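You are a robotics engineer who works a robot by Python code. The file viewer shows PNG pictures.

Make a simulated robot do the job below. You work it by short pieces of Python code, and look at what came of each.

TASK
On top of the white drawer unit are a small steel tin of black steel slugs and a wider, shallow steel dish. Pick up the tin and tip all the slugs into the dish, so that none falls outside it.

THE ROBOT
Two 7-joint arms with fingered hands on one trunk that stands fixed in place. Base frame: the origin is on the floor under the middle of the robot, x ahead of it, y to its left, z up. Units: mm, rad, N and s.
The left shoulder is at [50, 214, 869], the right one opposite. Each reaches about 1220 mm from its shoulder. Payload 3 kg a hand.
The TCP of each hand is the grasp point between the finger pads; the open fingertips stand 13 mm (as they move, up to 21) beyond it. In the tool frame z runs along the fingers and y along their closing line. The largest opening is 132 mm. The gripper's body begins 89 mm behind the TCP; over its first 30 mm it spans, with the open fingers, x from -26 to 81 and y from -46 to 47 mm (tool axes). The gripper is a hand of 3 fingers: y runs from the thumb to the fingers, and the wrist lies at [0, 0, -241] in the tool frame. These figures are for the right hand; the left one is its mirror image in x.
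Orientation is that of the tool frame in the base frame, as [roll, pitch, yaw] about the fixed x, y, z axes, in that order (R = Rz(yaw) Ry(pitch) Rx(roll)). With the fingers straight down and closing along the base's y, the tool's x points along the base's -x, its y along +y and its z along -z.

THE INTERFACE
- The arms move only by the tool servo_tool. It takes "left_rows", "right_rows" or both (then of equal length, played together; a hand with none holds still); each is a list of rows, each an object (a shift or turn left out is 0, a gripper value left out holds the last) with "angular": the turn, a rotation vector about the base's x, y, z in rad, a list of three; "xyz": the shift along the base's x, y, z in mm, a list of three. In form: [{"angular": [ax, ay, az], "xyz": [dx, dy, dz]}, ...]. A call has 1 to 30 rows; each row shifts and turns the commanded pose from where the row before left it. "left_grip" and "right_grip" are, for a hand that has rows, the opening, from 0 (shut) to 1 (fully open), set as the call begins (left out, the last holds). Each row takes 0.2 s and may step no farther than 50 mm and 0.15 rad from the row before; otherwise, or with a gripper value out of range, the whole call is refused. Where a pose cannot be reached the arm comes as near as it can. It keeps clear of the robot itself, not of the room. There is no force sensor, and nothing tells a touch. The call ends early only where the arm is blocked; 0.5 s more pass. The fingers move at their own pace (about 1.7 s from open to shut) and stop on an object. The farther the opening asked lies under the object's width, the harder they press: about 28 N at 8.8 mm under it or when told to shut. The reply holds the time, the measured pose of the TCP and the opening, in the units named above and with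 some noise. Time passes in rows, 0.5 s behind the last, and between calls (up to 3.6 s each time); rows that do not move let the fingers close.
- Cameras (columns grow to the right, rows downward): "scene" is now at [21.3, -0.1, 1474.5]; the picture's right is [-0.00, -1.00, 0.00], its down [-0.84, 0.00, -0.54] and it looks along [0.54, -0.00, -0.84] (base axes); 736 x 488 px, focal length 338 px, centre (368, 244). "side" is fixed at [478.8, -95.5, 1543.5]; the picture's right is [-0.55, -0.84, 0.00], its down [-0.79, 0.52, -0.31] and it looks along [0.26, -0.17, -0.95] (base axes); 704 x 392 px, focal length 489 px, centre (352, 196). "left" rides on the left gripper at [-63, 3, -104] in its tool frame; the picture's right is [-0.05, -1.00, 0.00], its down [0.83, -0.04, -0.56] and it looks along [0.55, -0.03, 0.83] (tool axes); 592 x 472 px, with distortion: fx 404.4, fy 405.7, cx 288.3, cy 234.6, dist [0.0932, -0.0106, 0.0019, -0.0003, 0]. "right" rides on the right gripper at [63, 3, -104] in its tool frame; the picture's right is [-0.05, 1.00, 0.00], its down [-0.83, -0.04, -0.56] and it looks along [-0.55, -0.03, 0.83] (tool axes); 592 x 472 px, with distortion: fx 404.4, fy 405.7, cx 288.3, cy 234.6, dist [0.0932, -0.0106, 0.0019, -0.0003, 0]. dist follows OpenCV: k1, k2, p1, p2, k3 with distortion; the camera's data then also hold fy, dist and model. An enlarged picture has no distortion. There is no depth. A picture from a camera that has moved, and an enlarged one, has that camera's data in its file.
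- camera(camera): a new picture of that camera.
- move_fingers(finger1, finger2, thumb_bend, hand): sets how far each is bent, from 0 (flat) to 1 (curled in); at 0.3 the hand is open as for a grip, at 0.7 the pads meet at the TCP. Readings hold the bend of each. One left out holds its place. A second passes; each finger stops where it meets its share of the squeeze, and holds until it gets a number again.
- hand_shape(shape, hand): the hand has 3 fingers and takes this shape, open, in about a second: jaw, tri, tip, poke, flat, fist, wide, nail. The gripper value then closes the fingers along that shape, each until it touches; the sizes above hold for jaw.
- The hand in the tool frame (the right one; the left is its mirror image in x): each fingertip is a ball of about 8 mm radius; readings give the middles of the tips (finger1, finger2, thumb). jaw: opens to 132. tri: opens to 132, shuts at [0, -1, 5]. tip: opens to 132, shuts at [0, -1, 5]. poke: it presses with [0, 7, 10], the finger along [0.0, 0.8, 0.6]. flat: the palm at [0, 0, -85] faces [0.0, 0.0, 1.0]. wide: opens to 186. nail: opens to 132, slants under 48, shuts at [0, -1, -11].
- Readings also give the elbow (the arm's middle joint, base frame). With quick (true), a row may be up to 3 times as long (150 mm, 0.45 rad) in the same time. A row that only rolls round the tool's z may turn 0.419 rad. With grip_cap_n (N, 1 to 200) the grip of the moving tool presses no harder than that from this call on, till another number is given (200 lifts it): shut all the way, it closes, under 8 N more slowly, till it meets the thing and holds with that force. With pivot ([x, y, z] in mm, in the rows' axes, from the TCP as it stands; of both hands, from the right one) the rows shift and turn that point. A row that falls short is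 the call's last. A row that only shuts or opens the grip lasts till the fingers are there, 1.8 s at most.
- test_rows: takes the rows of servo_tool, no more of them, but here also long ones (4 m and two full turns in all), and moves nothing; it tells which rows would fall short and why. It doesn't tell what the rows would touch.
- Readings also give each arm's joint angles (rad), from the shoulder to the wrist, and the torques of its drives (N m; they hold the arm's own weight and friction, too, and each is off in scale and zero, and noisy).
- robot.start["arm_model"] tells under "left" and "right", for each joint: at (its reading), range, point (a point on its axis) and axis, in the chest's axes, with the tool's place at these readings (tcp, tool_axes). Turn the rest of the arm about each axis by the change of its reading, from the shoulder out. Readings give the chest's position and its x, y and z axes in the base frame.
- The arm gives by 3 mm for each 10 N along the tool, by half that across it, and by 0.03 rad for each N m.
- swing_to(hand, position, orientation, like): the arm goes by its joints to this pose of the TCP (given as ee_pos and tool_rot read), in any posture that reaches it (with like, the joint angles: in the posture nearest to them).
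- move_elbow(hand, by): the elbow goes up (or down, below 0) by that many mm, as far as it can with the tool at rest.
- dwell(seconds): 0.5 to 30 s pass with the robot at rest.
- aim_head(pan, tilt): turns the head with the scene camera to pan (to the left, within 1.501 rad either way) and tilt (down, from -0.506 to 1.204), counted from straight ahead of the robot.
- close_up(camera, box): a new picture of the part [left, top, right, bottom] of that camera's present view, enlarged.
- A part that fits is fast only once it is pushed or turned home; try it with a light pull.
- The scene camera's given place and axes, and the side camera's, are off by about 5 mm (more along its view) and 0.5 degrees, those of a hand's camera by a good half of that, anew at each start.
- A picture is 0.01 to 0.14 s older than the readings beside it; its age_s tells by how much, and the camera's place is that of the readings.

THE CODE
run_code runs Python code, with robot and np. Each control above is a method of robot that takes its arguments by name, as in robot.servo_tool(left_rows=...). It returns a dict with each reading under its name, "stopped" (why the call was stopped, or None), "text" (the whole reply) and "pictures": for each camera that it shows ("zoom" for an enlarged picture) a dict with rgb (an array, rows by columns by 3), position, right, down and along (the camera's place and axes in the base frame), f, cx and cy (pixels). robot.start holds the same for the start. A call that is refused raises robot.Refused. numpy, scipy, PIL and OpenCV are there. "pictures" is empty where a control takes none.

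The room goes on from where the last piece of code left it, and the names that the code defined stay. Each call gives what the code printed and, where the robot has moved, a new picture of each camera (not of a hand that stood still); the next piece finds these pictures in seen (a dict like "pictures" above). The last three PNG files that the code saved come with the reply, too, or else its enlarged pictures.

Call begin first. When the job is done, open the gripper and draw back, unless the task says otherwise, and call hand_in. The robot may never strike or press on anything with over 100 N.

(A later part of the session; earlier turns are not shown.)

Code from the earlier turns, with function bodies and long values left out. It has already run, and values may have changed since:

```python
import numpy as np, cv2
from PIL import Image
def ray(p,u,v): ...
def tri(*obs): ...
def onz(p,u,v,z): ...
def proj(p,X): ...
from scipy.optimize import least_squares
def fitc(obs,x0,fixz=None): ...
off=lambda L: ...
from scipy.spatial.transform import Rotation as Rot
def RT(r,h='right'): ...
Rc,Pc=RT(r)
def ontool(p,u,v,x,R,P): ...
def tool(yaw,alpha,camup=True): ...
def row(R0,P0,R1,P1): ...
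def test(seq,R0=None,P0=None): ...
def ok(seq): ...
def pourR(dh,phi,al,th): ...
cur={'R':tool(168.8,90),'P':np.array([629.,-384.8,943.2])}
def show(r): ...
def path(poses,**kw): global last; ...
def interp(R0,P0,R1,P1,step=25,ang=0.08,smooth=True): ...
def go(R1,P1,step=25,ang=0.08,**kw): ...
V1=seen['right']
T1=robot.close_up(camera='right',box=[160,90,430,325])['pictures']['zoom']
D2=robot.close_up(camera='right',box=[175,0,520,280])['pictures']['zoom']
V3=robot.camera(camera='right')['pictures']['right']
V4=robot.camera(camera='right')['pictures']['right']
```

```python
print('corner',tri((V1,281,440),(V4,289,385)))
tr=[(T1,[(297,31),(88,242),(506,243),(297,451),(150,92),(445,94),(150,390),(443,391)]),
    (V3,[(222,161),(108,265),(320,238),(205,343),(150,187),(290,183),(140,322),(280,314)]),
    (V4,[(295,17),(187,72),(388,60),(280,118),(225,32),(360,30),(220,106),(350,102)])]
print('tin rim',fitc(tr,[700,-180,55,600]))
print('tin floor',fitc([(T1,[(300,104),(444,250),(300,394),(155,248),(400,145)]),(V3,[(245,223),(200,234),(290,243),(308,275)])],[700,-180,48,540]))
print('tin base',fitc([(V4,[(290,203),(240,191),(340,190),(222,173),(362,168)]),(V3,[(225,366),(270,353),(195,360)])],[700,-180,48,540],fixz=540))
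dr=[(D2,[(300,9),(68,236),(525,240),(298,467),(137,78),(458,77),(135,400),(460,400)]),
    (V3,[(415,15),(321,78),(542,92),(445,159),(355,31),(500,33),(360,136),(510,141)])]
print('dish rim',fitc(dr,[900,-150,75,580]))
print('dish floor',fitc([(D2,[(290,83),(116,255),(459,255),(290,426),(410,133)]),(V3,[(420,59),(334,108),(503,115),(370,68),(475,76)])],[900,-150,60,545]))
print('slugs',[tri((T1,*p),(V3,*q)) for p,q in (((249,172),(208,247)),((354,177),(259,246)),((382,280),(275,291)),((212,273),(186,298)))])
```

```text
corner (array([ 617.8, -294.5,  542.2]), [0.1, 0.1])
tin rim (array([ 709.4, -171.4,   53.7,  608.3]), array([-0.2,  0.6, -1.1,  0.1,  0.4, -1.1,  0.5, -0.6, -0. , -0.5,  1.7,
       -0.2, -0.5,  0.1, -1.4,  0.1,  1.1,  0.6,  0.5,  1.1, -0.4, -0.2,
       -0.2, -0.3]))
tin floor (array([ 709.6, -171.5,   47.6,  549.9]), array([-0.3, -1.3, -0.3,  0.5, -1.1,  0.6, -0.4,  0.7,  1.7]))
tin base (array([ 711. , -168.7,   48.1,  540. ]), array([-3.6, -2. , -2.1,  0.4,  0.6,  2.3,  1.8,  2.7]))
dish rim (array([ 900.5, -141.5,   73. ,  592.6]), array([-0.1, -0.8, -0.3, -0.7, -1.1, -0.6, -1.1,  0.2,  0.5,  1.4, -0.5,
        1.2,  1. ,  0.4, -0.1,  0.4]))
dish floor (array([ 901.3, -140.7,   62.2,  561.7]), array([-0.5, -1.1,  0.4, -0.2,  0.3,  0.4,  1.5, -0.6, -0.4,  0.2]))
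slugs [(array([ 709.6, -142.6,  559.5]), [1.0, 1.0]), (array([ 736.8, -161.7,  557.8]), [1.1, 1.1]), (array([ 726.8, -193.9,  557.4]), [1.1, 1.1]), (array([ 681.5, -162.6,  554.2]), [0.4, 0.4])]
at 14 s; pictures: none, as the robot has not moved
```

```python
TIN=np.array([709.5,-171.5,577.]);Rg=tool(55,15)
Pg=TIN+8*Rg[:,2]
print(Pg)
go(Rg,Pg-90*Rg[:,2],step=20)
go(Rg,Pg-40*Rg[:,2],step=12)
```

```text
[ 713.93225835 -165.17007908  574.92944764]
t 16.0 stopped None pos [665.1, -236.8, 597.6] w 132.0 q [0.007, 0.532, 0.464, 0.323, 1.201, 0.471, -1.326] tq [-0.47, -13.36, 1.04, -1.78, 0.53, 0.95, -0.02]
  err [ 1.  -0.4 -0.6] [-0.006 -0.    -0.002] tips [[12.2, 73.7, 5.1], [-11.5, 74.6, 5.5], [0.0, -74.8, 3.6]]
t 17.7 stopped None pos [690.9, -198.0, 584.6] w 132.0 q [-0.059, 0.546, 0.429, 0.316, 1.34, 0.469, -1.325] tq [-0.06, -14.42, 1.47, -1.82, 0.63, 0.88, -0.02]
  err [-0.9 -1.2 -0.7] [-0.006 -0.    -0.002] tips [[12.2, 73.7, 5.1], [-11.5, 74.6, 5.5], [0.0, -74.8, 3.6]]
at 18 s; pictures: scene, right, side
```

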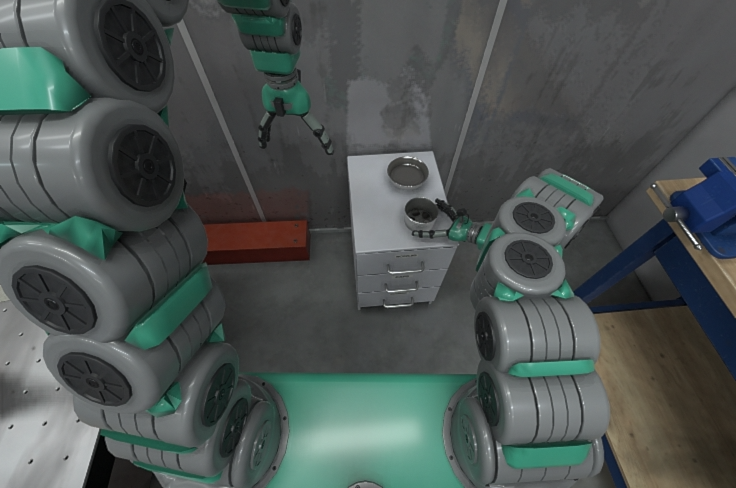

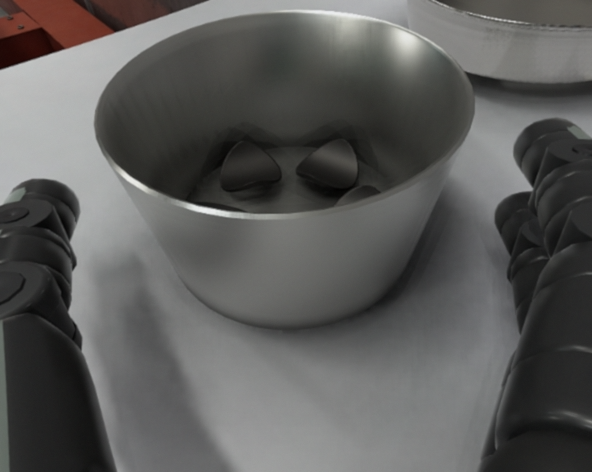

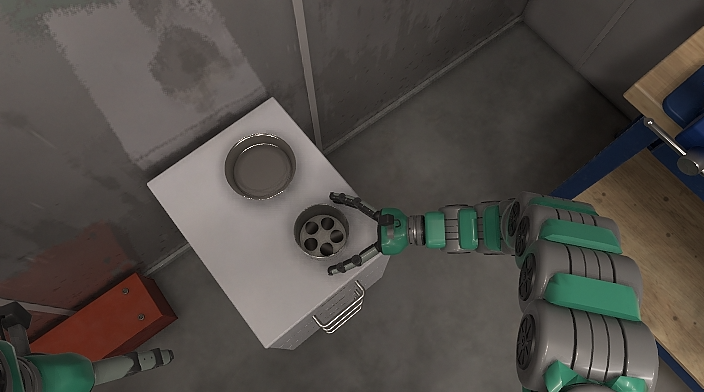

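```python
V5=seen['right']
tr5=[(V5,[(295,10),(95,122),(475,100),(270,218),(160,42),(420,36),(150,198),(410,184)])]
print('tin rim',fitc(tr+tr5,[700,-180,55,600]))
for z in (542,545,548): print('base',fitc([(V5,[(285,328),(220,313),(350,316),(190,290),(390,288)])],[700,-180,48,540],fixz=z))
go(Rg,Pg+np.array([0,0,1]),step=8)
robot.close_up(camera='side',box=[270,175,410,290]);
```

```text
tin rim (array([ 709.2, -171.4,   53.8,  608.4]), array([-0.2,  0.4, -1.1, -0.2,  0.3, -1.1,  0.2, -0.8, -0. , -0.8,  1.7,
       -0.4, -0.7,  0.1, -1.7,  0. ,  0.9,  0.3,  0.5,  1. , -0.7, -0.3,
       -0.3, -0.3,  1.1,  0.2,  0.2,  0.4,  0.2, -0.5,  1.6, -0.1]))
base (array([ 712.9, -165.4,   52. ,  540. ]), array([-0.1,  0.1,  0.1, -0. , -0.1]))
base (array([ 711.4, -167.8,   50.8,  540. ]), array([-0.1,  0.1,  0.1, -0. , -0.1]))
base (array([ 709.8, -170.1,   49.6,  540. ]), array([-0.1,  0.1,  0.1, -0. , -0.1]))
t 19.6 stopped None pos [712.5, -166.2, 573.9] w 132.0 q [-0.105, 0.557, 0.398, 0.309, 1.447, 0.468, -1.311] tq [-0.12, -15.17, 1.63, -2.2, 0.72, 0.9, -0.02]
  err [-1.4 -1.  -2. ] [-0.005  0.    -0.001] tips [[12.2, 73.7, 5.1], [-11.5, 74.6, 5.5], [0.0, -74.8, 3.6]]
at 20 s; pictures: scene, right, side, 083_zoom.png
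```

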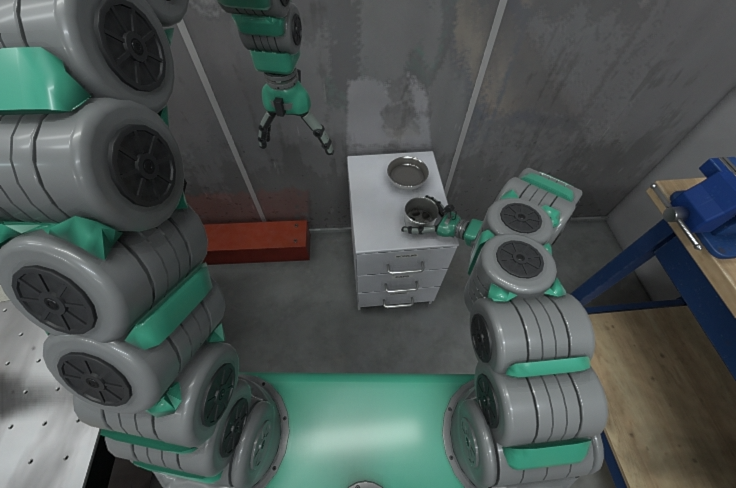

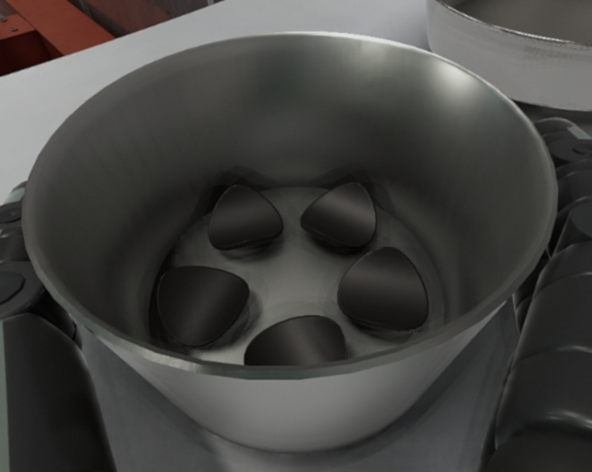

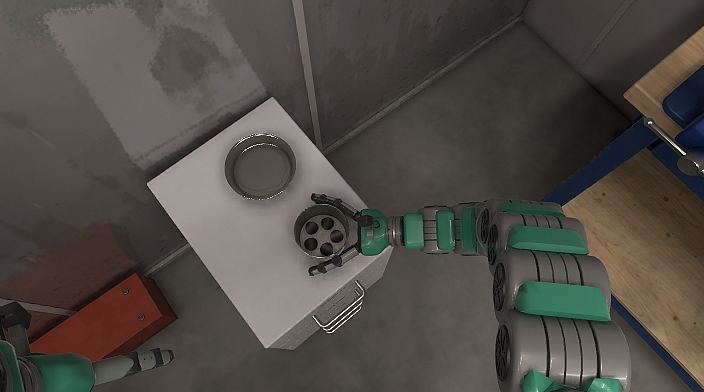

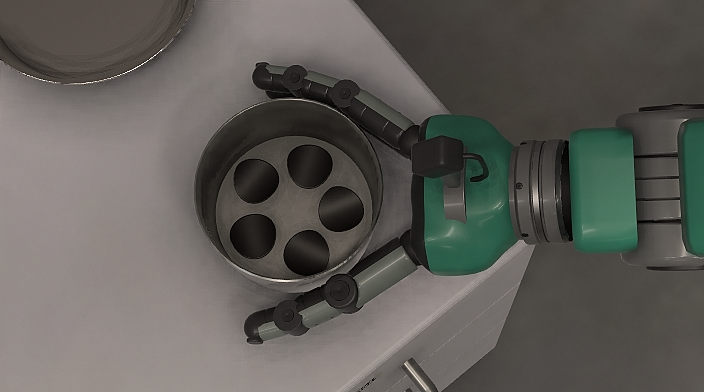

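```python
hh=np.array([np.cos(np.radians(55)),np.sin(np.radians(55)),0])
Pg2=Pg+3*hh+np.array([0,0,4])
go(Rg,Pg2,step=3)
path([(Rg,Pg2)]*4,right_grip=0.87)
path([(Rg,Pg2)]*8,right_grip=0.6,grip_cap_n=25)
print(last['right_bend'])
robot.close_up(camera='side',box=[270,175,410,290]);
```

```text
t 20.6 stopped None pos [712.9, -161.6, 579.7] w 132.0 q [-0.108, 0.552, 0.4, 0.312, 1.447, 0.464, -1.316] tq [-0.31, -14.91, 1.01, -2.04, 0.53, 0.92, -0.02]
  err [-2.8  1.1  0.8] [-0.005 -0.001 -0.002] tips [[12.2, 73.7, 5.1], [-11.5, 74.6, 5.5], [0.0, -74.8, 3.6]]
t 22.4 stopped None pos [712.8, -161.5, 579.5] w 114.3 q [-0.108, 0.552, 0.4, 0.312, 1.447, 0.464, -1.316] tq [-0.13, -15.11, 0.88, -1.92, 0.64, 0.87, 0.0]
  err [-2.9  1.2  0.6] [-0.005 -0.001 -0.002] tips [[11.8, 66.1, 4.7], [-12.0, 64.5, 5.7], [0.4, -68.1, 3.1]]
t 24.8 stopped None pos [712.8, -161.5, 579.3] w 92.8 q [-0.108, 0.553, 0.4, 0.312, 1.449, 0.464, -1.316] tq [-0.14, -16.81, 1.04, -1.87, 0.61, 1.39, 0.04]
  err [-2.9  1.2  0.4] [-0.004 -0.001 -0.   ] tips [[11.7, 54.8, 4.9], [-11.9, 54.2, 5.5], [-0.3, -53.5, 3.9]]
[0.42, 0.42, 0.42]
at 25 s; pictures: scene, right, side, 088_zoom.png
```

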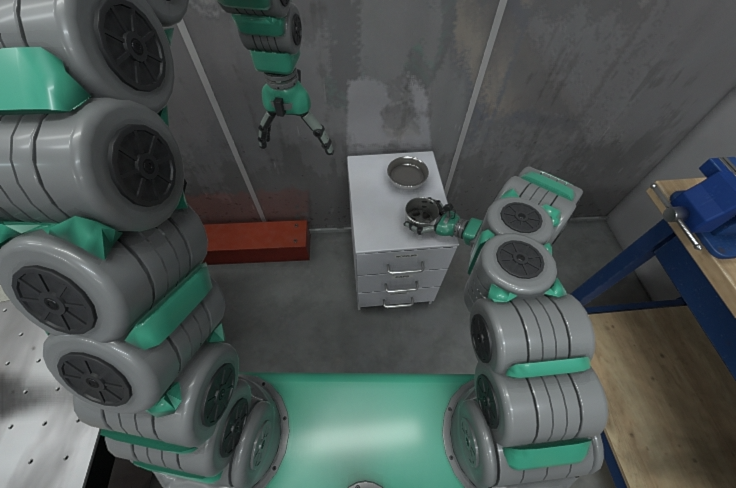

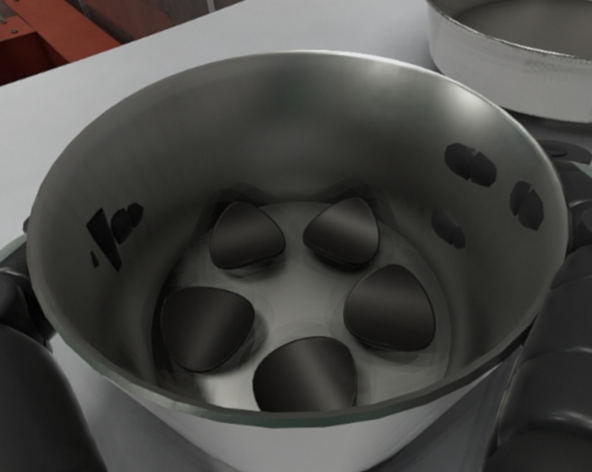

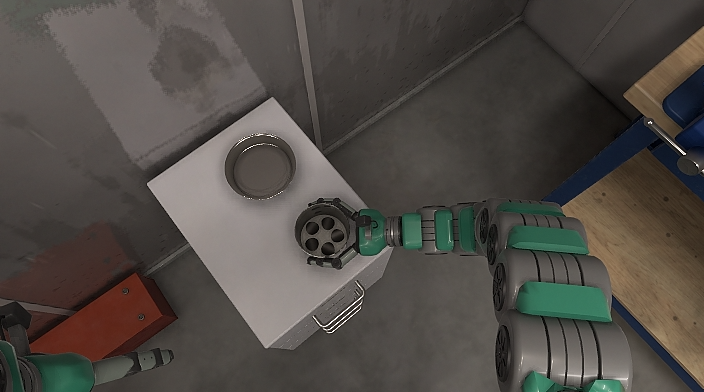

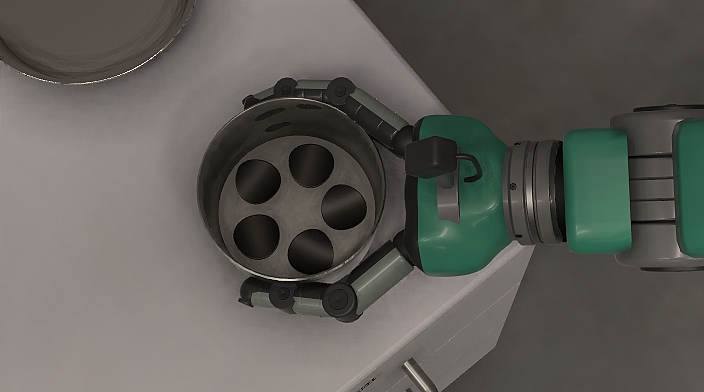

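```python
V6=seen['right'];Rgm,Pgm=RT(last)
go(Rg,Pg2+[0,0,20],step=5)
go(Rg,Pg2+[0,0,75],step=12)
V7=robot.camera(camera='right')['pictures']['right']
```

```text
t 26.3 stopped None pos [714.7, -163.7, 600.2] w 92.8 q [-0.094, 0.531, 0.41, 0.326, 1.401, 0.452, -1.319] tq [0.07, -17.49, 0.58, -2.25, 0.64, 1.71, 0.08]
  err [-1.  -1.   1.3] [-0.005 -0.001 -0.007] tips [[11.7, 54.8, 4.9], [-11.9, 54.2, 5.5], [-0.3, -53.5, 3.9]]
t 28.1 stopped None pos [714.5, -162.1, 654.1] w 92.8 q [-0.049, 0.478, 0.424, 0.356, 1.297, 0.422, -1.307] tq [-0.18, -18.04, -0.23, -1.66, 0.68, 1.81, 0.02]
  err [-1.2  0.6  0.2] [ 0.005 -0.001  0.004] tips [[11.7, 54.8, 4.9], [-11.9, 54.2, 5.5], [-0.3, -53.5, 3.9]]
at 28 s; pictures: scene, right, side
```

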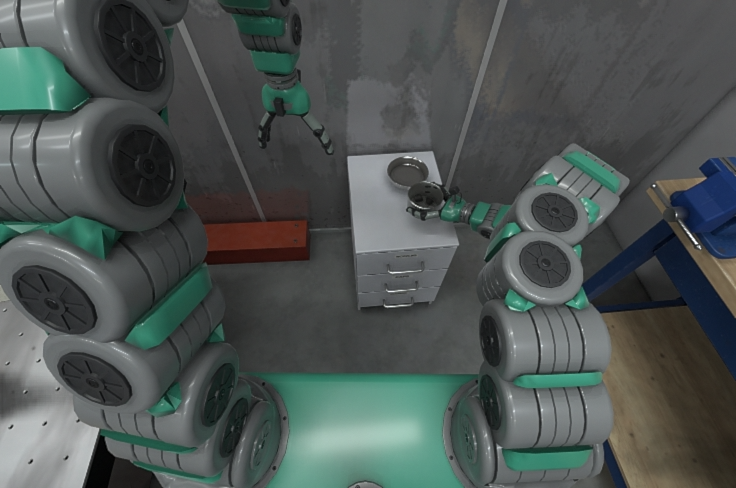

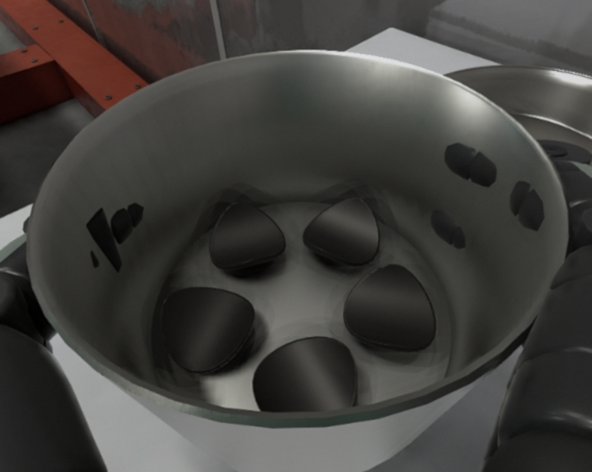

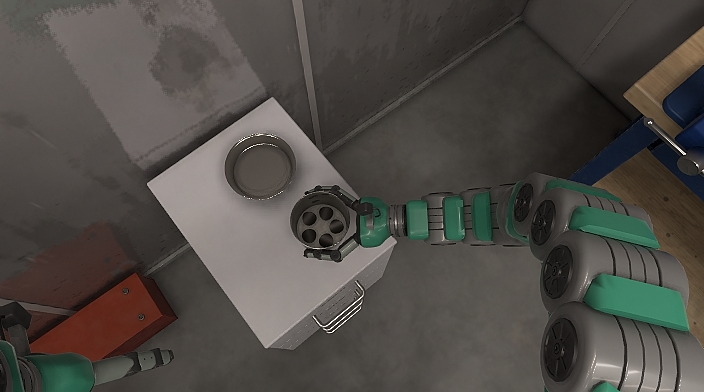

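```python
Rm,Pm=RT(last)
pts=[(305,50),(27,245),(568,232),(290,412),(100,117),(200,66),(420,69),(500,113),(60,333),(150,393),(450,381),(530,322)]
def fit_rim(p,pts,x0):
    def res(x):
        n=np.array([x[3],x[4],1.]);n/=np.linalg.norm(n);out=[]
        for u,v in pts:
            o,d=ray(p,u,v);X=o+d*((x[:3]-o)@n)/(d@n);out.append(np.linalg.norm(X-x[:3])-53.6)
        return out
    s=least_squares(res,x0);return s.x,np.round(s.fun,1)
x,f=fit_rim(V7,pts,[709,-171,683,0,0]);print(x.round(3),f)
x6,f=fit_rim(V6,pts,[709,-171,608,0,0]);print(x6.round(3),f)
print('flat',fitc([(V6,pts)],[709,-171,54,608],fixz=608.4))
rim_t=Rgm.T@(np.array([710.2,-172.3,608.4])-Pgm);ax_t=Rgm.T@np.array([0,0,1.])
print(rim_t,ax_t,Rm.T@(x[:3]-Pm))
```

```text
[ 7.09091e+02 -1.72617e+02  6.83051e+02  5.00000e-03 -1.20000e-02] [ 0.6  0.3  0.6 -0.9 -0.6 -0.  -0.2 -0.7  0.5  0.  -0.   0.3]
[ 7.07486e+02 -1.72195e+02  6.07666e+02  1.00000e-03 -4.00000e-03] [ 0.6  0.3  0.6 -0.9 -0.6 -0.  -0.2 -0.7  0.5  0.  -0.   0.3]
flat (array([ 706.9, -172.7,   53. ,  608. ]), array([ 0.7,  0.2,  0.6, -0.8, -0.5,  0.1, -0.3, -0.8,  0.3,  0. ,  0.1,
        0.4]))
[ 25.36644927   4.16883804 -17.58903183] [ 0.96514582  0.00355726 -0.26168852] [ 25.02613361   1.50120317 -18.69338119]
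at 28 s; pictures: none, as the robot has not moved
```

```python
rim_t=np.array([25.2,1.5,-19.]);ax_t=np.array([0.9655,0.002,-0.2605]);ax_t/=np.linalg.norm(ax_t)
e1=np.cross(ax_t,[0,1,0]);e1/=np.linalg.norm(e1);e2=np.cross(ax_t,e1)
A=np.linspace(0,2*np.pi,120,endpoint=False)
tinp=np.vstack([rim_t-ax_t*hh_+(54-3.5*hh_/61)*(np.outer(np.cos(A),e1)+np.outer(np.sin(A),e2)) for hh_ in np.linspace(0,61,20)])
def chain(js,rs):
    P=[];Rr=[]
    for i in range(len(js)-1):
        for s in np.linspace(0,1,10):
            P.append(np.array(js[i])*(1-s)+np.array(js[i+1])*s);Rr.append(rs[i]*(1-s)+rs[i+1]*s)
    return np.array(P),np.array(Rr)
parts={'tin':(tinp,np.zeros(len(tinp))),
 'thumb':chain([(0,-29,-87),(0,-63,-47),(0,-63,-13),(0,-55,6)],[14,15,12,10]),
 'f1':chain([(12,29,-87),(12,63,-47),(12,63,-13),(12,55,6)],[12,12,11,10]),
 'f2':chain([(-12,29,-87),(-12,63,-47),(-12,63,-13),(-12,55,6)],[12,12,11,10]),
 'body':chain([(0,-20,-110),(0,20,-110)],[38,38]),
 'cam':chain([(30,3,-110),(66,3,-110)],[15,26]),
 'wrist':chain([(0,0,-140),(0,0,-241)],[40,60])}
DISH=np.array([901,-141.5]);
def clear(R,P):
    out={}
    for k,(Q,rr) in parts.items():
        W=Q@R.T+P;rad=np.hypot(W[:,0]-DISH[0],W[:,1]-DISH[1]);q=np.stack([rad,W[:,2]],1)
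        best=W[:,2]-547
        for a_,b_ in (((0,561),(62,561)),((62,561),(73.5,592))):
            a_=np.array(a_,float);b_=np.array(b_,float);t=np.clip((q-a_)@(b_-a_)/((b_-a_)@(b_-a_)),0,1)
            best=np.minimum(best,np.linalg.norm(q-a_-np.outer(t,b_-a_),axis=1))
        out[k]=round(float((best-rr).min()),1)
    return out
DH,PHI=97,35
def pose(th,s,z,w=0,dh=None,phi=None):
    dh=DH if dh is None else dh;phi=PHI if phi is None else phi
    d=np.array([np.cos(np.radians(dh)),np.sin(np.radians(dh)),0]);lat=np.array([d[1],-d[0],0])
    R0=tool(dh-phi,15);lip_t=rim_t+53.6*(R0.T@d)
    R=pourR(dh,phi,15,th);L=np.array([*DISH,z])+s*d+w*lat
    return R,L-R@lip_t
for th in (45,60,75,90,100,110,120,130,140,150):
    line=[]
    for s in (-20,-10,0,10):
        z=660
        while z>560 and min(clear(*pose(th,s,z-1)).values())>7: z-=1
        c=clear(*pose(th,s,z));line.append((s,z,min(c,key=c.get)))
    print(th,line)
```

```text
45 [(-20, 637, 'tin'), (-10, 632, 'tin'), (0, 627, 'tin'), (10, 621, 'tin')]
60 [(-20, 627, 'tin'), (-10, 622, 'tin'), (0, 615, 'tin'), (10, 607, 'tin')]
75 [(-20, 611, 'tin'), (-10, 611, 'tin'), (0, 601, 'tin'), (10, 592, 'thumb')]
90 [(-20, 599, 'thumb'), (-10, 596, 'tin'), (0, 588, 'thumb'), (10, 583, 'thumb')]
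100 [(-20, 592, 'thumb'), (-10, 587, 'thumb'), (0, 582, 'thumb'), (10, 578, 'thumb')]
110 [(-20, 585, 'thumb'), (-10, 581, 'thumb'), (0, 576, 'thumb'), (10, 574, 'thumb')]
120 [(-20, 581, 'thumb'), (-10, 576, 'thumb'), (0, 573, 'thumb'), (10, 573, 'thumb')]
130 [(-20, 577, 'thumb'), (-10, 573, 'thumb'), (0, 573, 'thumb'), (10, 573, 'thumb')]
140 [(-20, 574, 'thumb'), (-10, 574, 'thumb'), (0, 575, 'thumb'), (10, 575, 'thumb')]
150 [(-20, 578, 'thumb'), (-10, 578, 'thumb'), (0, 578, 'thumb'), (10, 579, 'thumb')]
at 28 s; pictures: none, as the robot has not moved
```

```python
TH=[0,20,45,60,75,90,100,110,120,130,140,150]
SS=[-5,-5,-5,-3,-3,-4,-6,-8,-12,-14,-15,-15]
ZZ=[682,662,638,624,610,597,591,588,586,586,587,589]
def pp(th,**k): return pose(th,np.interp(th,TH,SS),np.interp(th,TH,ZZ),**k)
for th in TH:
    R,P=pp(th);print(th,P.round(),(P-241*R[:,2]).round(),clear(R,P))
for dh,phi in ((97,35),(97,38),(100,38),(97,42)):
    seq=[pp(t,dh=dh,phi=phi) for t in TH]
    print(dh,phi,test(seq,cur['R'],cur['P']).split('\n')[0])
```

```text
0 [ 912. -189.  653.] [ 803. -394.  715.] {'tin': 29.0, 'thumb': 54.0, 'f1': 63.0, 'f2': 41.6, 'body': 75.0, 'cam': 120.2, 'wrist': 99.9}
20 [ 913. -196.  649.] [ 800. -369.  773.] {'tin': 22.9, 'thumb': 40.9, 'f1': 67.5, 'f2': 51.8, 'body': 88.9, 'cam': 133.0, 'wrist': 117.6}
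45 [ 913. -197.  648.] [ 792. -303.  827.] {'tin': 14.9, 'thumb': 27.7, 'f1': 71.1, 'f2': 62.5, 'body': 97.7, 'cam': 140.3, 'wrist': 129.6}
60 [ 913. -190.  647.] [ 785. -248.  843.] {'tin': 12.7, 'thumb': 22.2, 'f1': 70.8, 'f2': 65.8, 'body': 98.1, 'cam': 140.0, 'wrist': 131.3}
75 [ 912. -183.  644.] [ 778. -188.  844.] {'tin': 11.2, 'thumb': 17.3, 'f1': 68.2, 'f2': 67.4, 'body': 94.5, 'cam': 123.8, 'wrist': 128.5}
90 [ 911. -174.  640.] [ 770. -128.  831.] {'tin': 11.7, 'thumb': 13.4, 'f1': 63.5, 'f2': 67.5, 'body': 85.6, 'cam': 96.8, 'wrist': 118.8}
100 [ 910. -168.  638.] [766. -90. 815.] {'tin': 14.9, 'thumb': 12.3, 'f1': 60.5, 'f2': 68.4, 'body': 77.9, 'cam': 79.1, 'wrist': 109.3}
110 [ 909. -161.  638.] [761. -55. 796.] {'tin': 21.7, 'thumb': 13.3, 'f1': 58.2, 'f2': 70.2, 'body': 69.8, 'cam': 63.5, 'wrist': 99.0}
120 [ 908. -157.  638.] [758. -25. 772.] {'tin': 24.6, 'thumb': 14.1, 'f1': 54.3, 'f2': 70.4, 'body': 59.9, 'cam': 48.3, 'wrist': 86.8}
130 [ 908. -150.  638.] [754.   3. 744.] {'tin': 24.6, 'thumb': 16.5, 'f1': 50.1, 'f2': 69.6, 'body': 49.9, 'cam': 36.5, 'wrist': 75.2}
140 [ 907. -142.  637.] [751.  27. 712.] {'tin': 25.6, 'thumb': 19.0, 'f1': 44.5, 'f2': 66.6, 'body': 40.1, 'cam': 28.8, 'wrist': 64.6}
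150 [ 906. -133.  636.] [749.  45. 677.] {'tin': 24.4, 'thumb': 18.6, 'f1': 38.0, 'f2': 61.5, 'body': 31.4, 'cam': 20.4, 'wrist': 56.0}
97 35 right hand would fall short: row 1 (row 1: joint 2 at its end (1 is at the shoulder); short by 11.0 mm and 0.0 rad; no clear posture reaches the last pose from here; it does with the tool turned by [0.192, 0.157, 0.07] rad about the base axes)
97 38 every row is in reach
100 38 right hand would fall short: row 1 (row 1: joint 2 at its end (1 is at the shoulder); short by 13.0 mm and 0.0 rad; another posture of the arm reaches the last pose)
97 42 every row is in reach
at 28 s; pictures: scene, side
```

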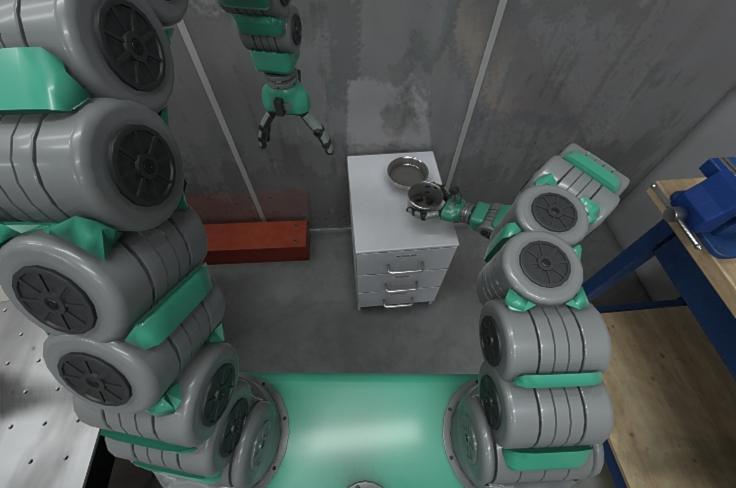

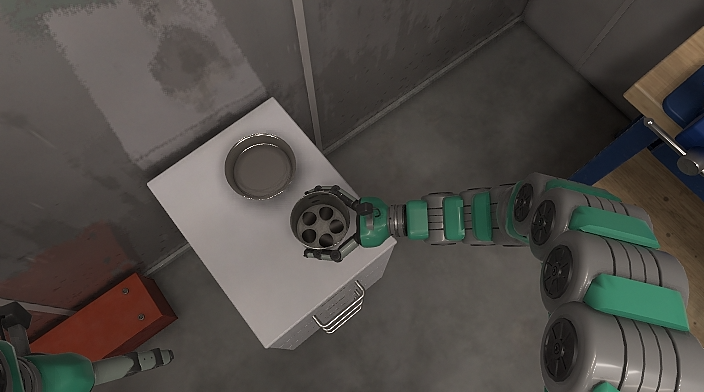

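```python
DH,PHI=96,37
def pp(th): return pose(th,np.interp(th,TH,SS),np.interp(th,TH,ZZ),w=np.interp(th,[0,30],[-30,0]))
print(test([pp(t) for t in range(0,151,10)],cur['R'],cur['P']).split('\n')[0])
print(min(min(clear(*pp(t)).values()) for t in range(0,151,5)))
print(min(min(clear(*q).values()) for q in interp(cur['R'],cur['P'],*pp(0))))
go(*pp(0),step=18)
path([pp(t) for t in np.arange(1.5,45.1,1.5)])
```

```text
every row is in reach
11.2
29.0
t 31.6 stopped None pos [881.0, -192.0, 651.5] w 92.5 q [0.086, 0.607, 0.185, 0.112, 1.496, 0.464, -0.66] tq [-0.18, -23.55, 1.14, -5.6, 2.05, 1.14, 0.06]
  err [-1.1  0.  -1.2] [ 0.001 -0.003  0.001] tips [[12.7, 54.2, 4.5], [-11.9, 54.2, 5.5], [-0.3, -53.5, 3.9]]
t 38.1 stopped None pos [911.8, -197.8, 647.2] w 92.1 q [0.002, 0.48, 0.129, 0.213, 1.079, 0.211, -0.867] tq [0.54, -23.76, 0.52, -6.27, 0.95, 0.24, 0.0]
  err [-1.  -1.  -0.7] [-0.001 -0.005  0.001] tips [[12.7, 54.2, 4.5], [-11.9, 54.2, 5.5], [-0.3, -53.5, 3.9]]
at 38 s; pictures: scene, right, side
```

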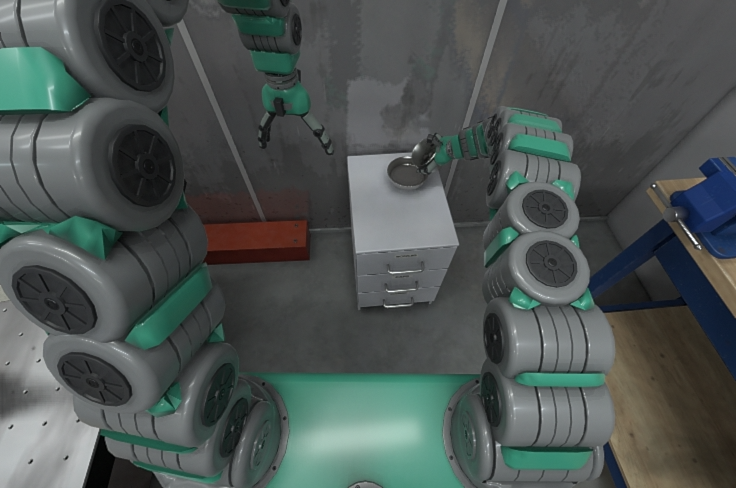

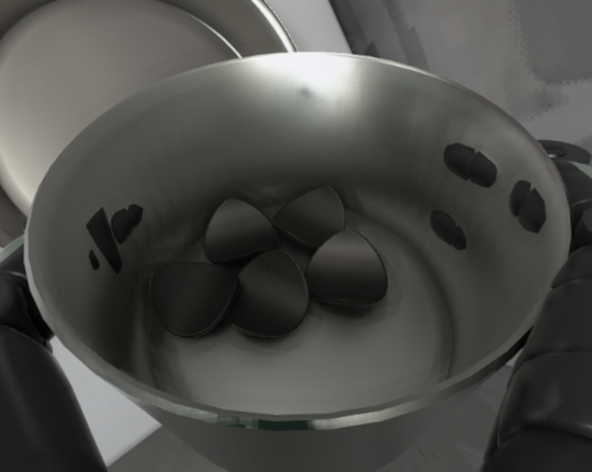

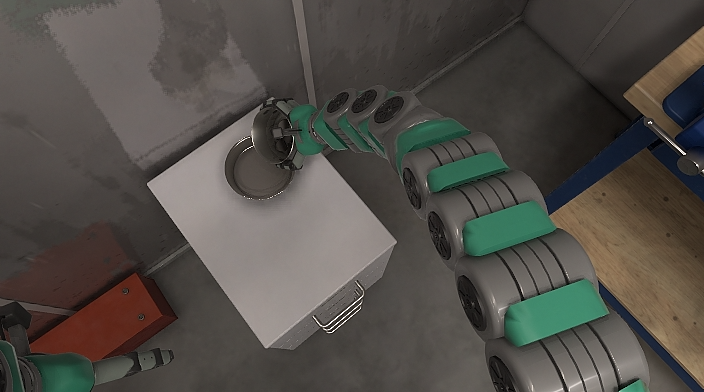

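```python
path([pp(t) for t in np.arange(46.5,75.1,1.5)])
def overlay(p,name):
    im=np.ascontiguousarray(p['rgb'].copy());R,P=RT(last)
    circ=np.stack([DISH[0]+73.5*np.cos(A),DISH[1]+73.5*np.sin(A),0*A+592],1)
    rim=(rim_t+53.6*(np.outer(np.cos(A),e1)+np.outer(np.sin(A),e2)))@R.T+P
    for Q,c in ((circ,(255,0,0)),(rim,(0,255,0))):
        for u,v in proj(p,Q)[::3]:
            if abs(u)<3000 and abs(v)<3000: cv2.circle(im,(int(round(u)),int(round(v))),1,c,-1)
    Image.fromarray(im).save(name)
overlay(robot.close_up(camera='scene',box=[365,125,465,200])['pictures']['zoom'],'o1.png')
overlay(robot.camera(camera='right')['pictures']['right'],'o2.png')
```

```text
t 42.6 stopped None pos [910.5, -184.0, 643.9] w 91.8 q [-0.23, 0.449, 0.154, 0.251, -0.019, 0.054, -0.003] tq [-0.17, -23.52, -0.52, -7.07, 0.16, -1.16, 0.02]
  err [-0.8 -0.9 -0.3] [0.001 0.003 0.001] tips [[12.7, 54.2, 4.5], [-11.9, 54.2, 5.5], [-0.3, -53.5, 3.9]]
at 43 s; pictures: scene, right, side, o1.png, o2.png
```

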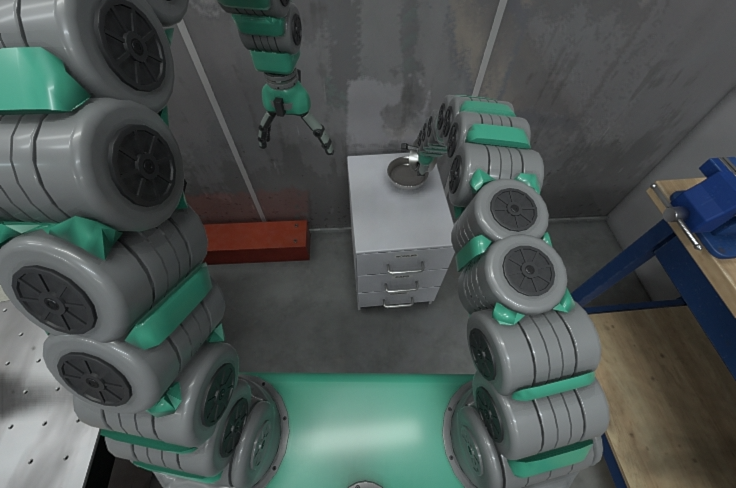

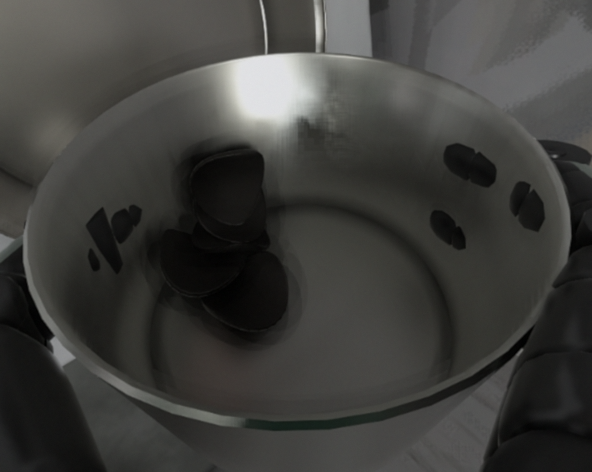

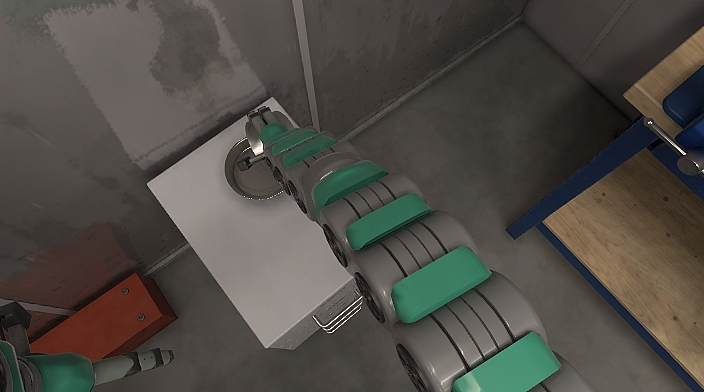

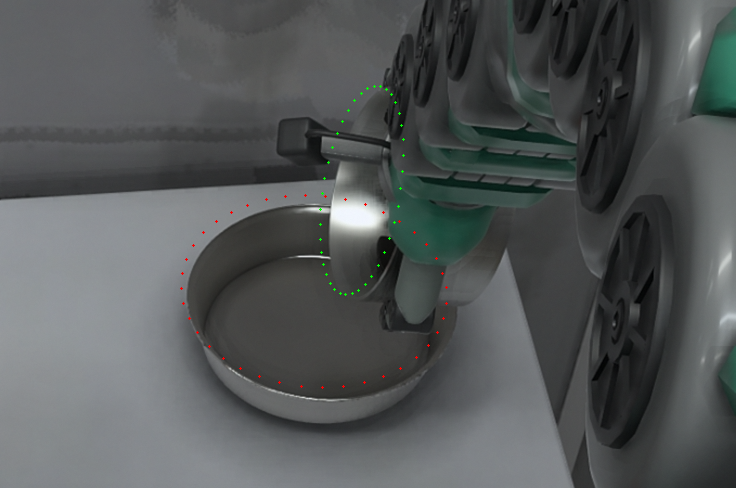

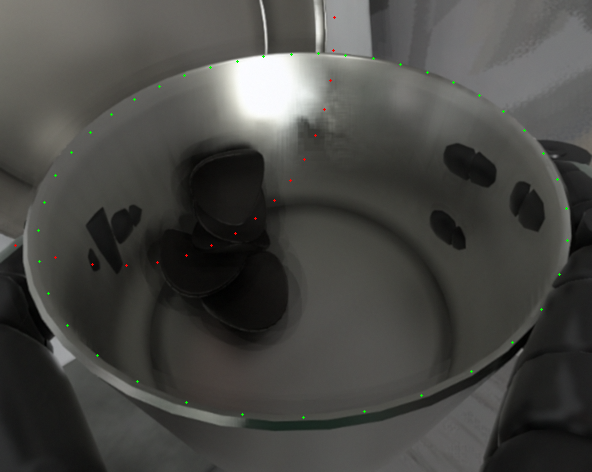

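```python
path([pp(t) for t in np.arange(76,100.1,1.0)])
overlay(robot.close_up(camera='scene',box=[365,125,465,200])['pictures']['zoom'],'o1.png')
```

```text
t 48.1 stopped None pos [906.7, -168.2, 637.1] w 91.7 q [-0.986, 0.578, 0.513, 0.091, -0.464, 0.154, 0.288] tq [-0.83, -15.15, 2.95, -8.0, -0.31, -0.8, 0.03]
  err [-3.  -0.2 -1.6] [ 0.001 -0.004  0.005] tips [[12.7, 54.2, 4.5], [-11.9, 54.2, 5.5], [-0.3, -53.5, 3.9]]
at 48 s; pictures: scene, right, side, o1.png
```

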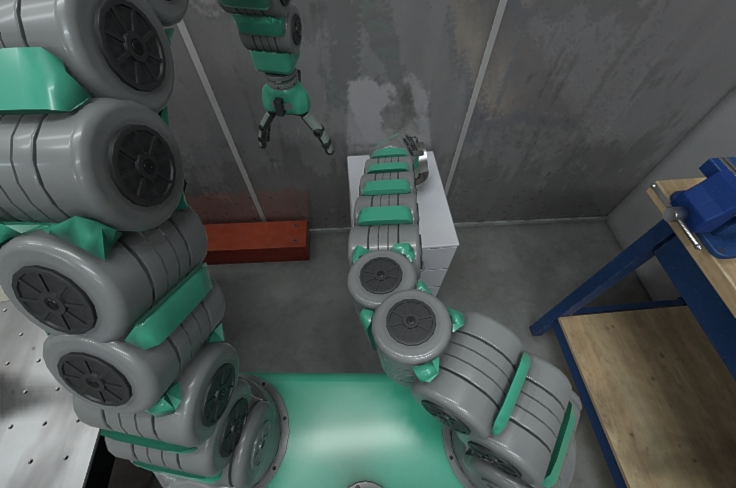

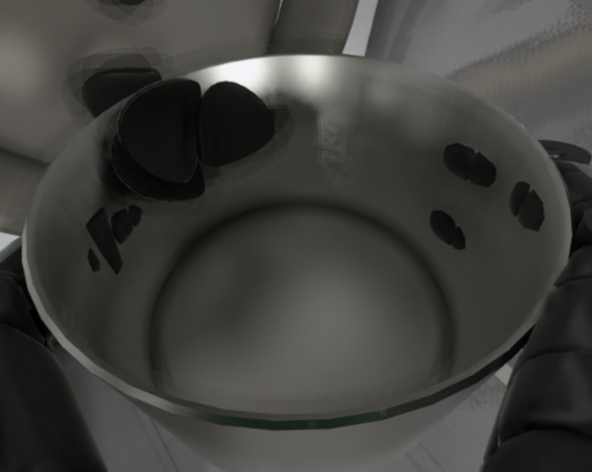

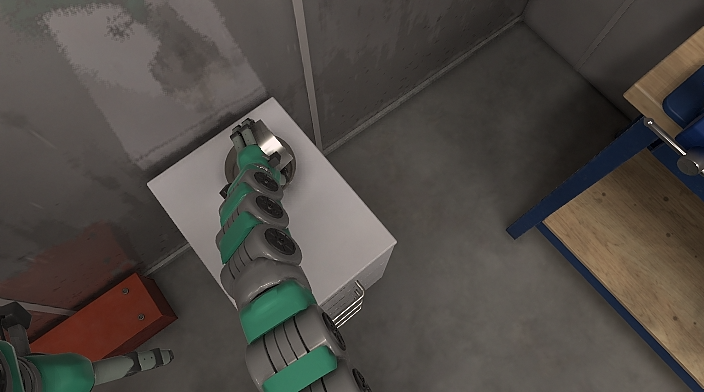

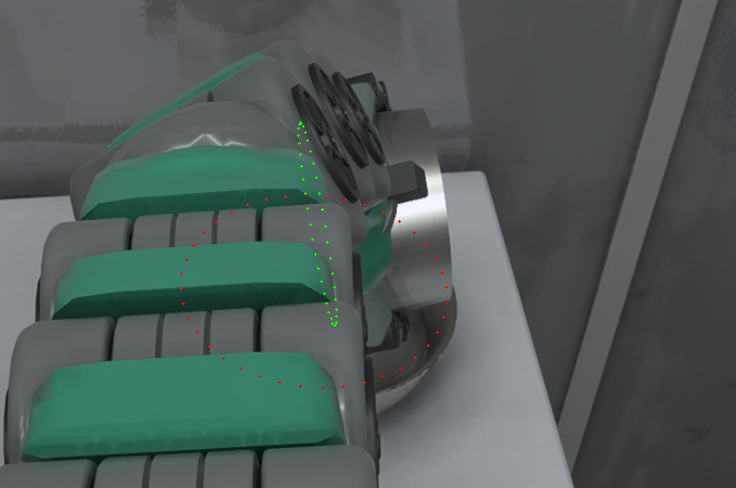

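```python
print(last['right_elbow'])
t=test([pp(t) for t in range(102,141,2)],cur['R'],cur['P']).split('\n')[0];print(t)
if 'every row' in t:
    path([pp(t) for t in np.arange(100.75,118.1,0.75)]);print(last['right_elbow'])
```

```text
[515.3, -44.4, 959.6]
every row is in reach
t 54.8 stopped None pos [907.3, -158.4, 636.2] w 91.6 q [-0.96, 0.6, 0.419, 0.091, -1.04, 0.206, 0.756] tq [-0.19, -17.17, 3.64, -7.22, -0.82, 0.04, 0.05]
  err [-1.3 -0.9 -2.1] [0.005 0.005 0.004] tips [[12.7, 54.2, 4.5], [-11.9, 54.2, 5.5], [-0.3, -53.5, 3.9]]
[511.6, -1.1, 925.5]
at 55 s; pictures: scene, right, side
```

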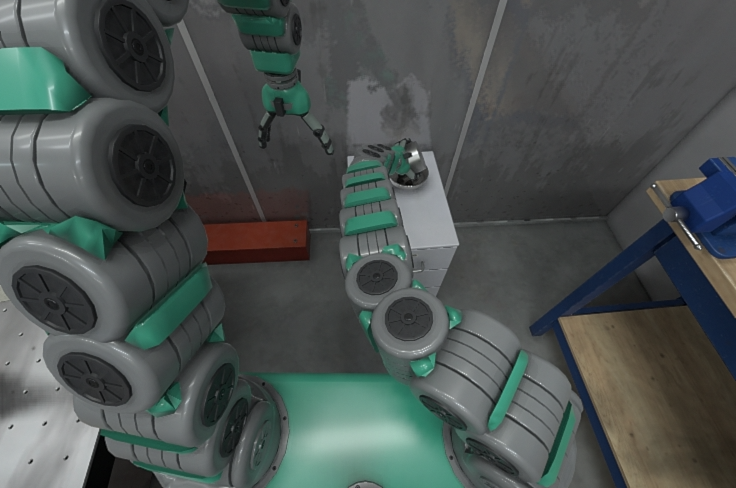

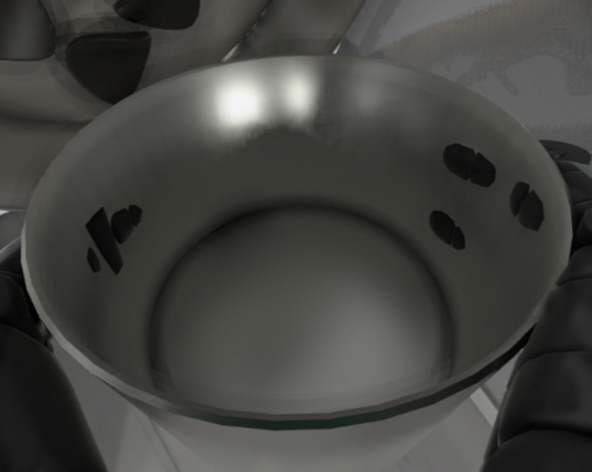

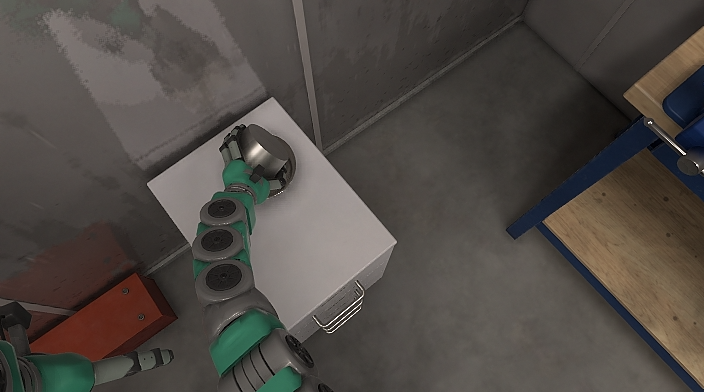

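```python
def up(q,dz): return (q[0],q[1]+[0,0,dz])
back=[up(pp(t),45) for t in np.linspace(118,0,40)]
t=test([up(pp(118),45)]+back[1::2],cur['R'],cur['P']).split('\n')[0];print(t)
if 'every row' in t:
    go(*up(pp(118),45),step=10)
    Image.fromarray(robot.camera(camera='right')['pictures']['right']['rgb']).save('lifted.png')
    path(back[1:]);print(last['right_elbow'])
```

```text
every row is in reach
t 56.6 stopped None pos [906.7, -157.2, 682.4] w 91.6 q [-0.995, 0.56, 0.452, 0.106, -1.108, 0.209, 0.728] tq [0.02, -16.78, 2.28, -7.08, -0.83, -0.04, 0.01]
  err [-1.9  0.3 -0.9] [0.005 0.005 0.004] tips [[12.7, 54.2, 4.5], [-11.9, 54.2, 5.5], [-0.3, -53.5, 3.9]]
t 65.3 stopped None pos [880.4, -191.7, 697.2] w 90.3 q [-0.093, 0.585, 0.312, 0.12, 1.463, 0.489, -0.62] tq [-0.41, -25.78, 1.42, -7.53, 2.04, 0.78, -0.05]
  err [-1.7  0.3 -0.5] [ 0.007 -0.003 -0.005] tips [[12.7, 54.2, 4.5], [-11.6, 52.0, 5.9], [0.1, -53.0, 4.5]]
[549.3, -365.0, 923.7]
at 65 s; pictures: scene, right, side, lifted.png
```

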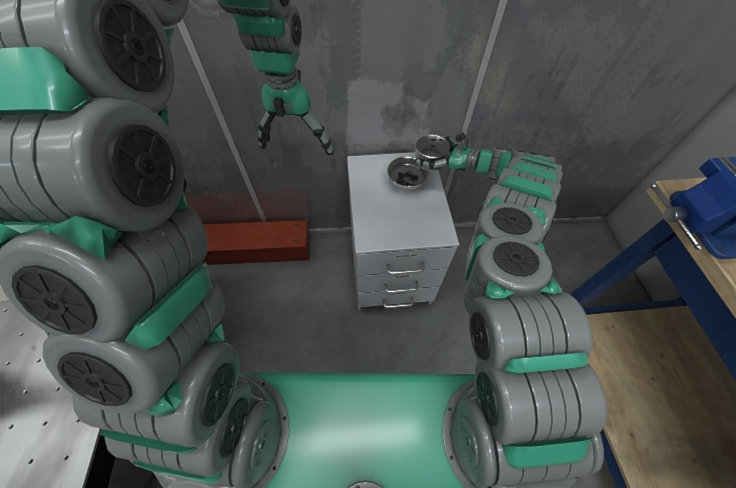

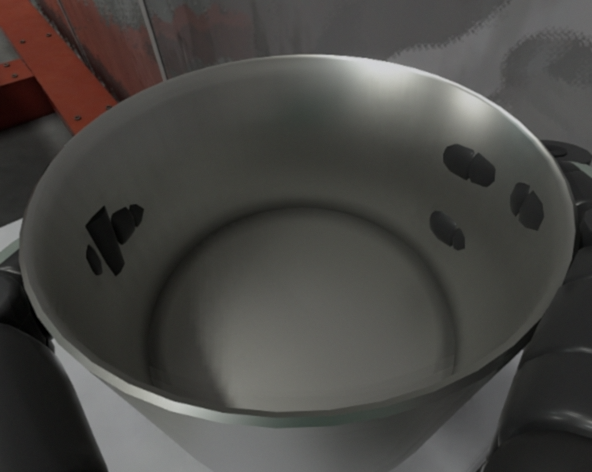

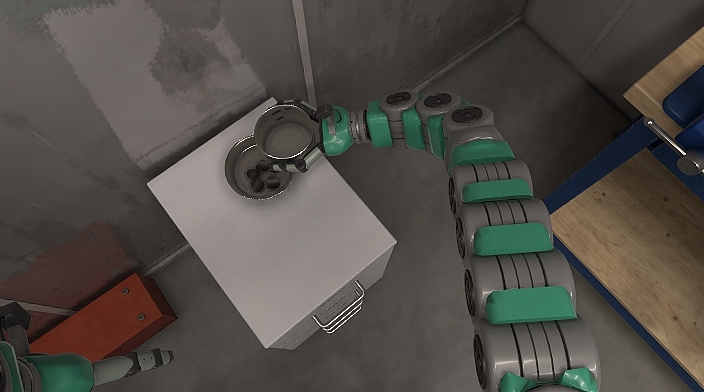

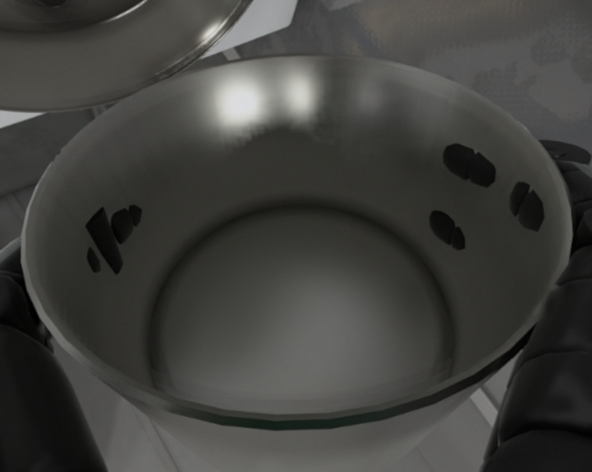

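```python
go(Rg,Pg2+[0,0,80],step=22)
go(Rg,Pg2+[0,0,15],step=12)
Vn=robot.camera(camera='right')['pictures']['right']
robot.close_up(camera='side',box=[215,125,305,205]);
```

```text
t 68.0 stopped None pos [712.7, -163.0, 658.5] w 90.4 q [-0.175, 0.476, 0.524, 0.339, 1.21, 0.429, -1.25] tq [0.25, -16.02, -0.39, -1.24, 0.73, 1.42, 0.02]
  err [-3.  -0.3 -0.4] [ 0.005 -0.001  0.   ] tips [[12.7, 54.2, 4.5], [-11.6, 52.0, 5.9], [0.1, -53.0, 4.5]]
t 70.0 stopped None pos [713.4, -163.2, 592.7] w 90.4 q [-0.237, 0.552, 0.492, 0.3, 1.386, 0.476, -1.253] tq [-0.59, -16.8, 1.46, -3.05, 0.89, 1.54, -0.04]
  err [-2.3 -0.5 -1.2] [ 0.001 -0.001  0.001] tips [[12.7, 54.2, 4.5], [-11.6, 52.0, 5.9], [0.1, -53.0, 4.5]]
at 70 s; pictures: scene, right, side, 122_zoom.png
```

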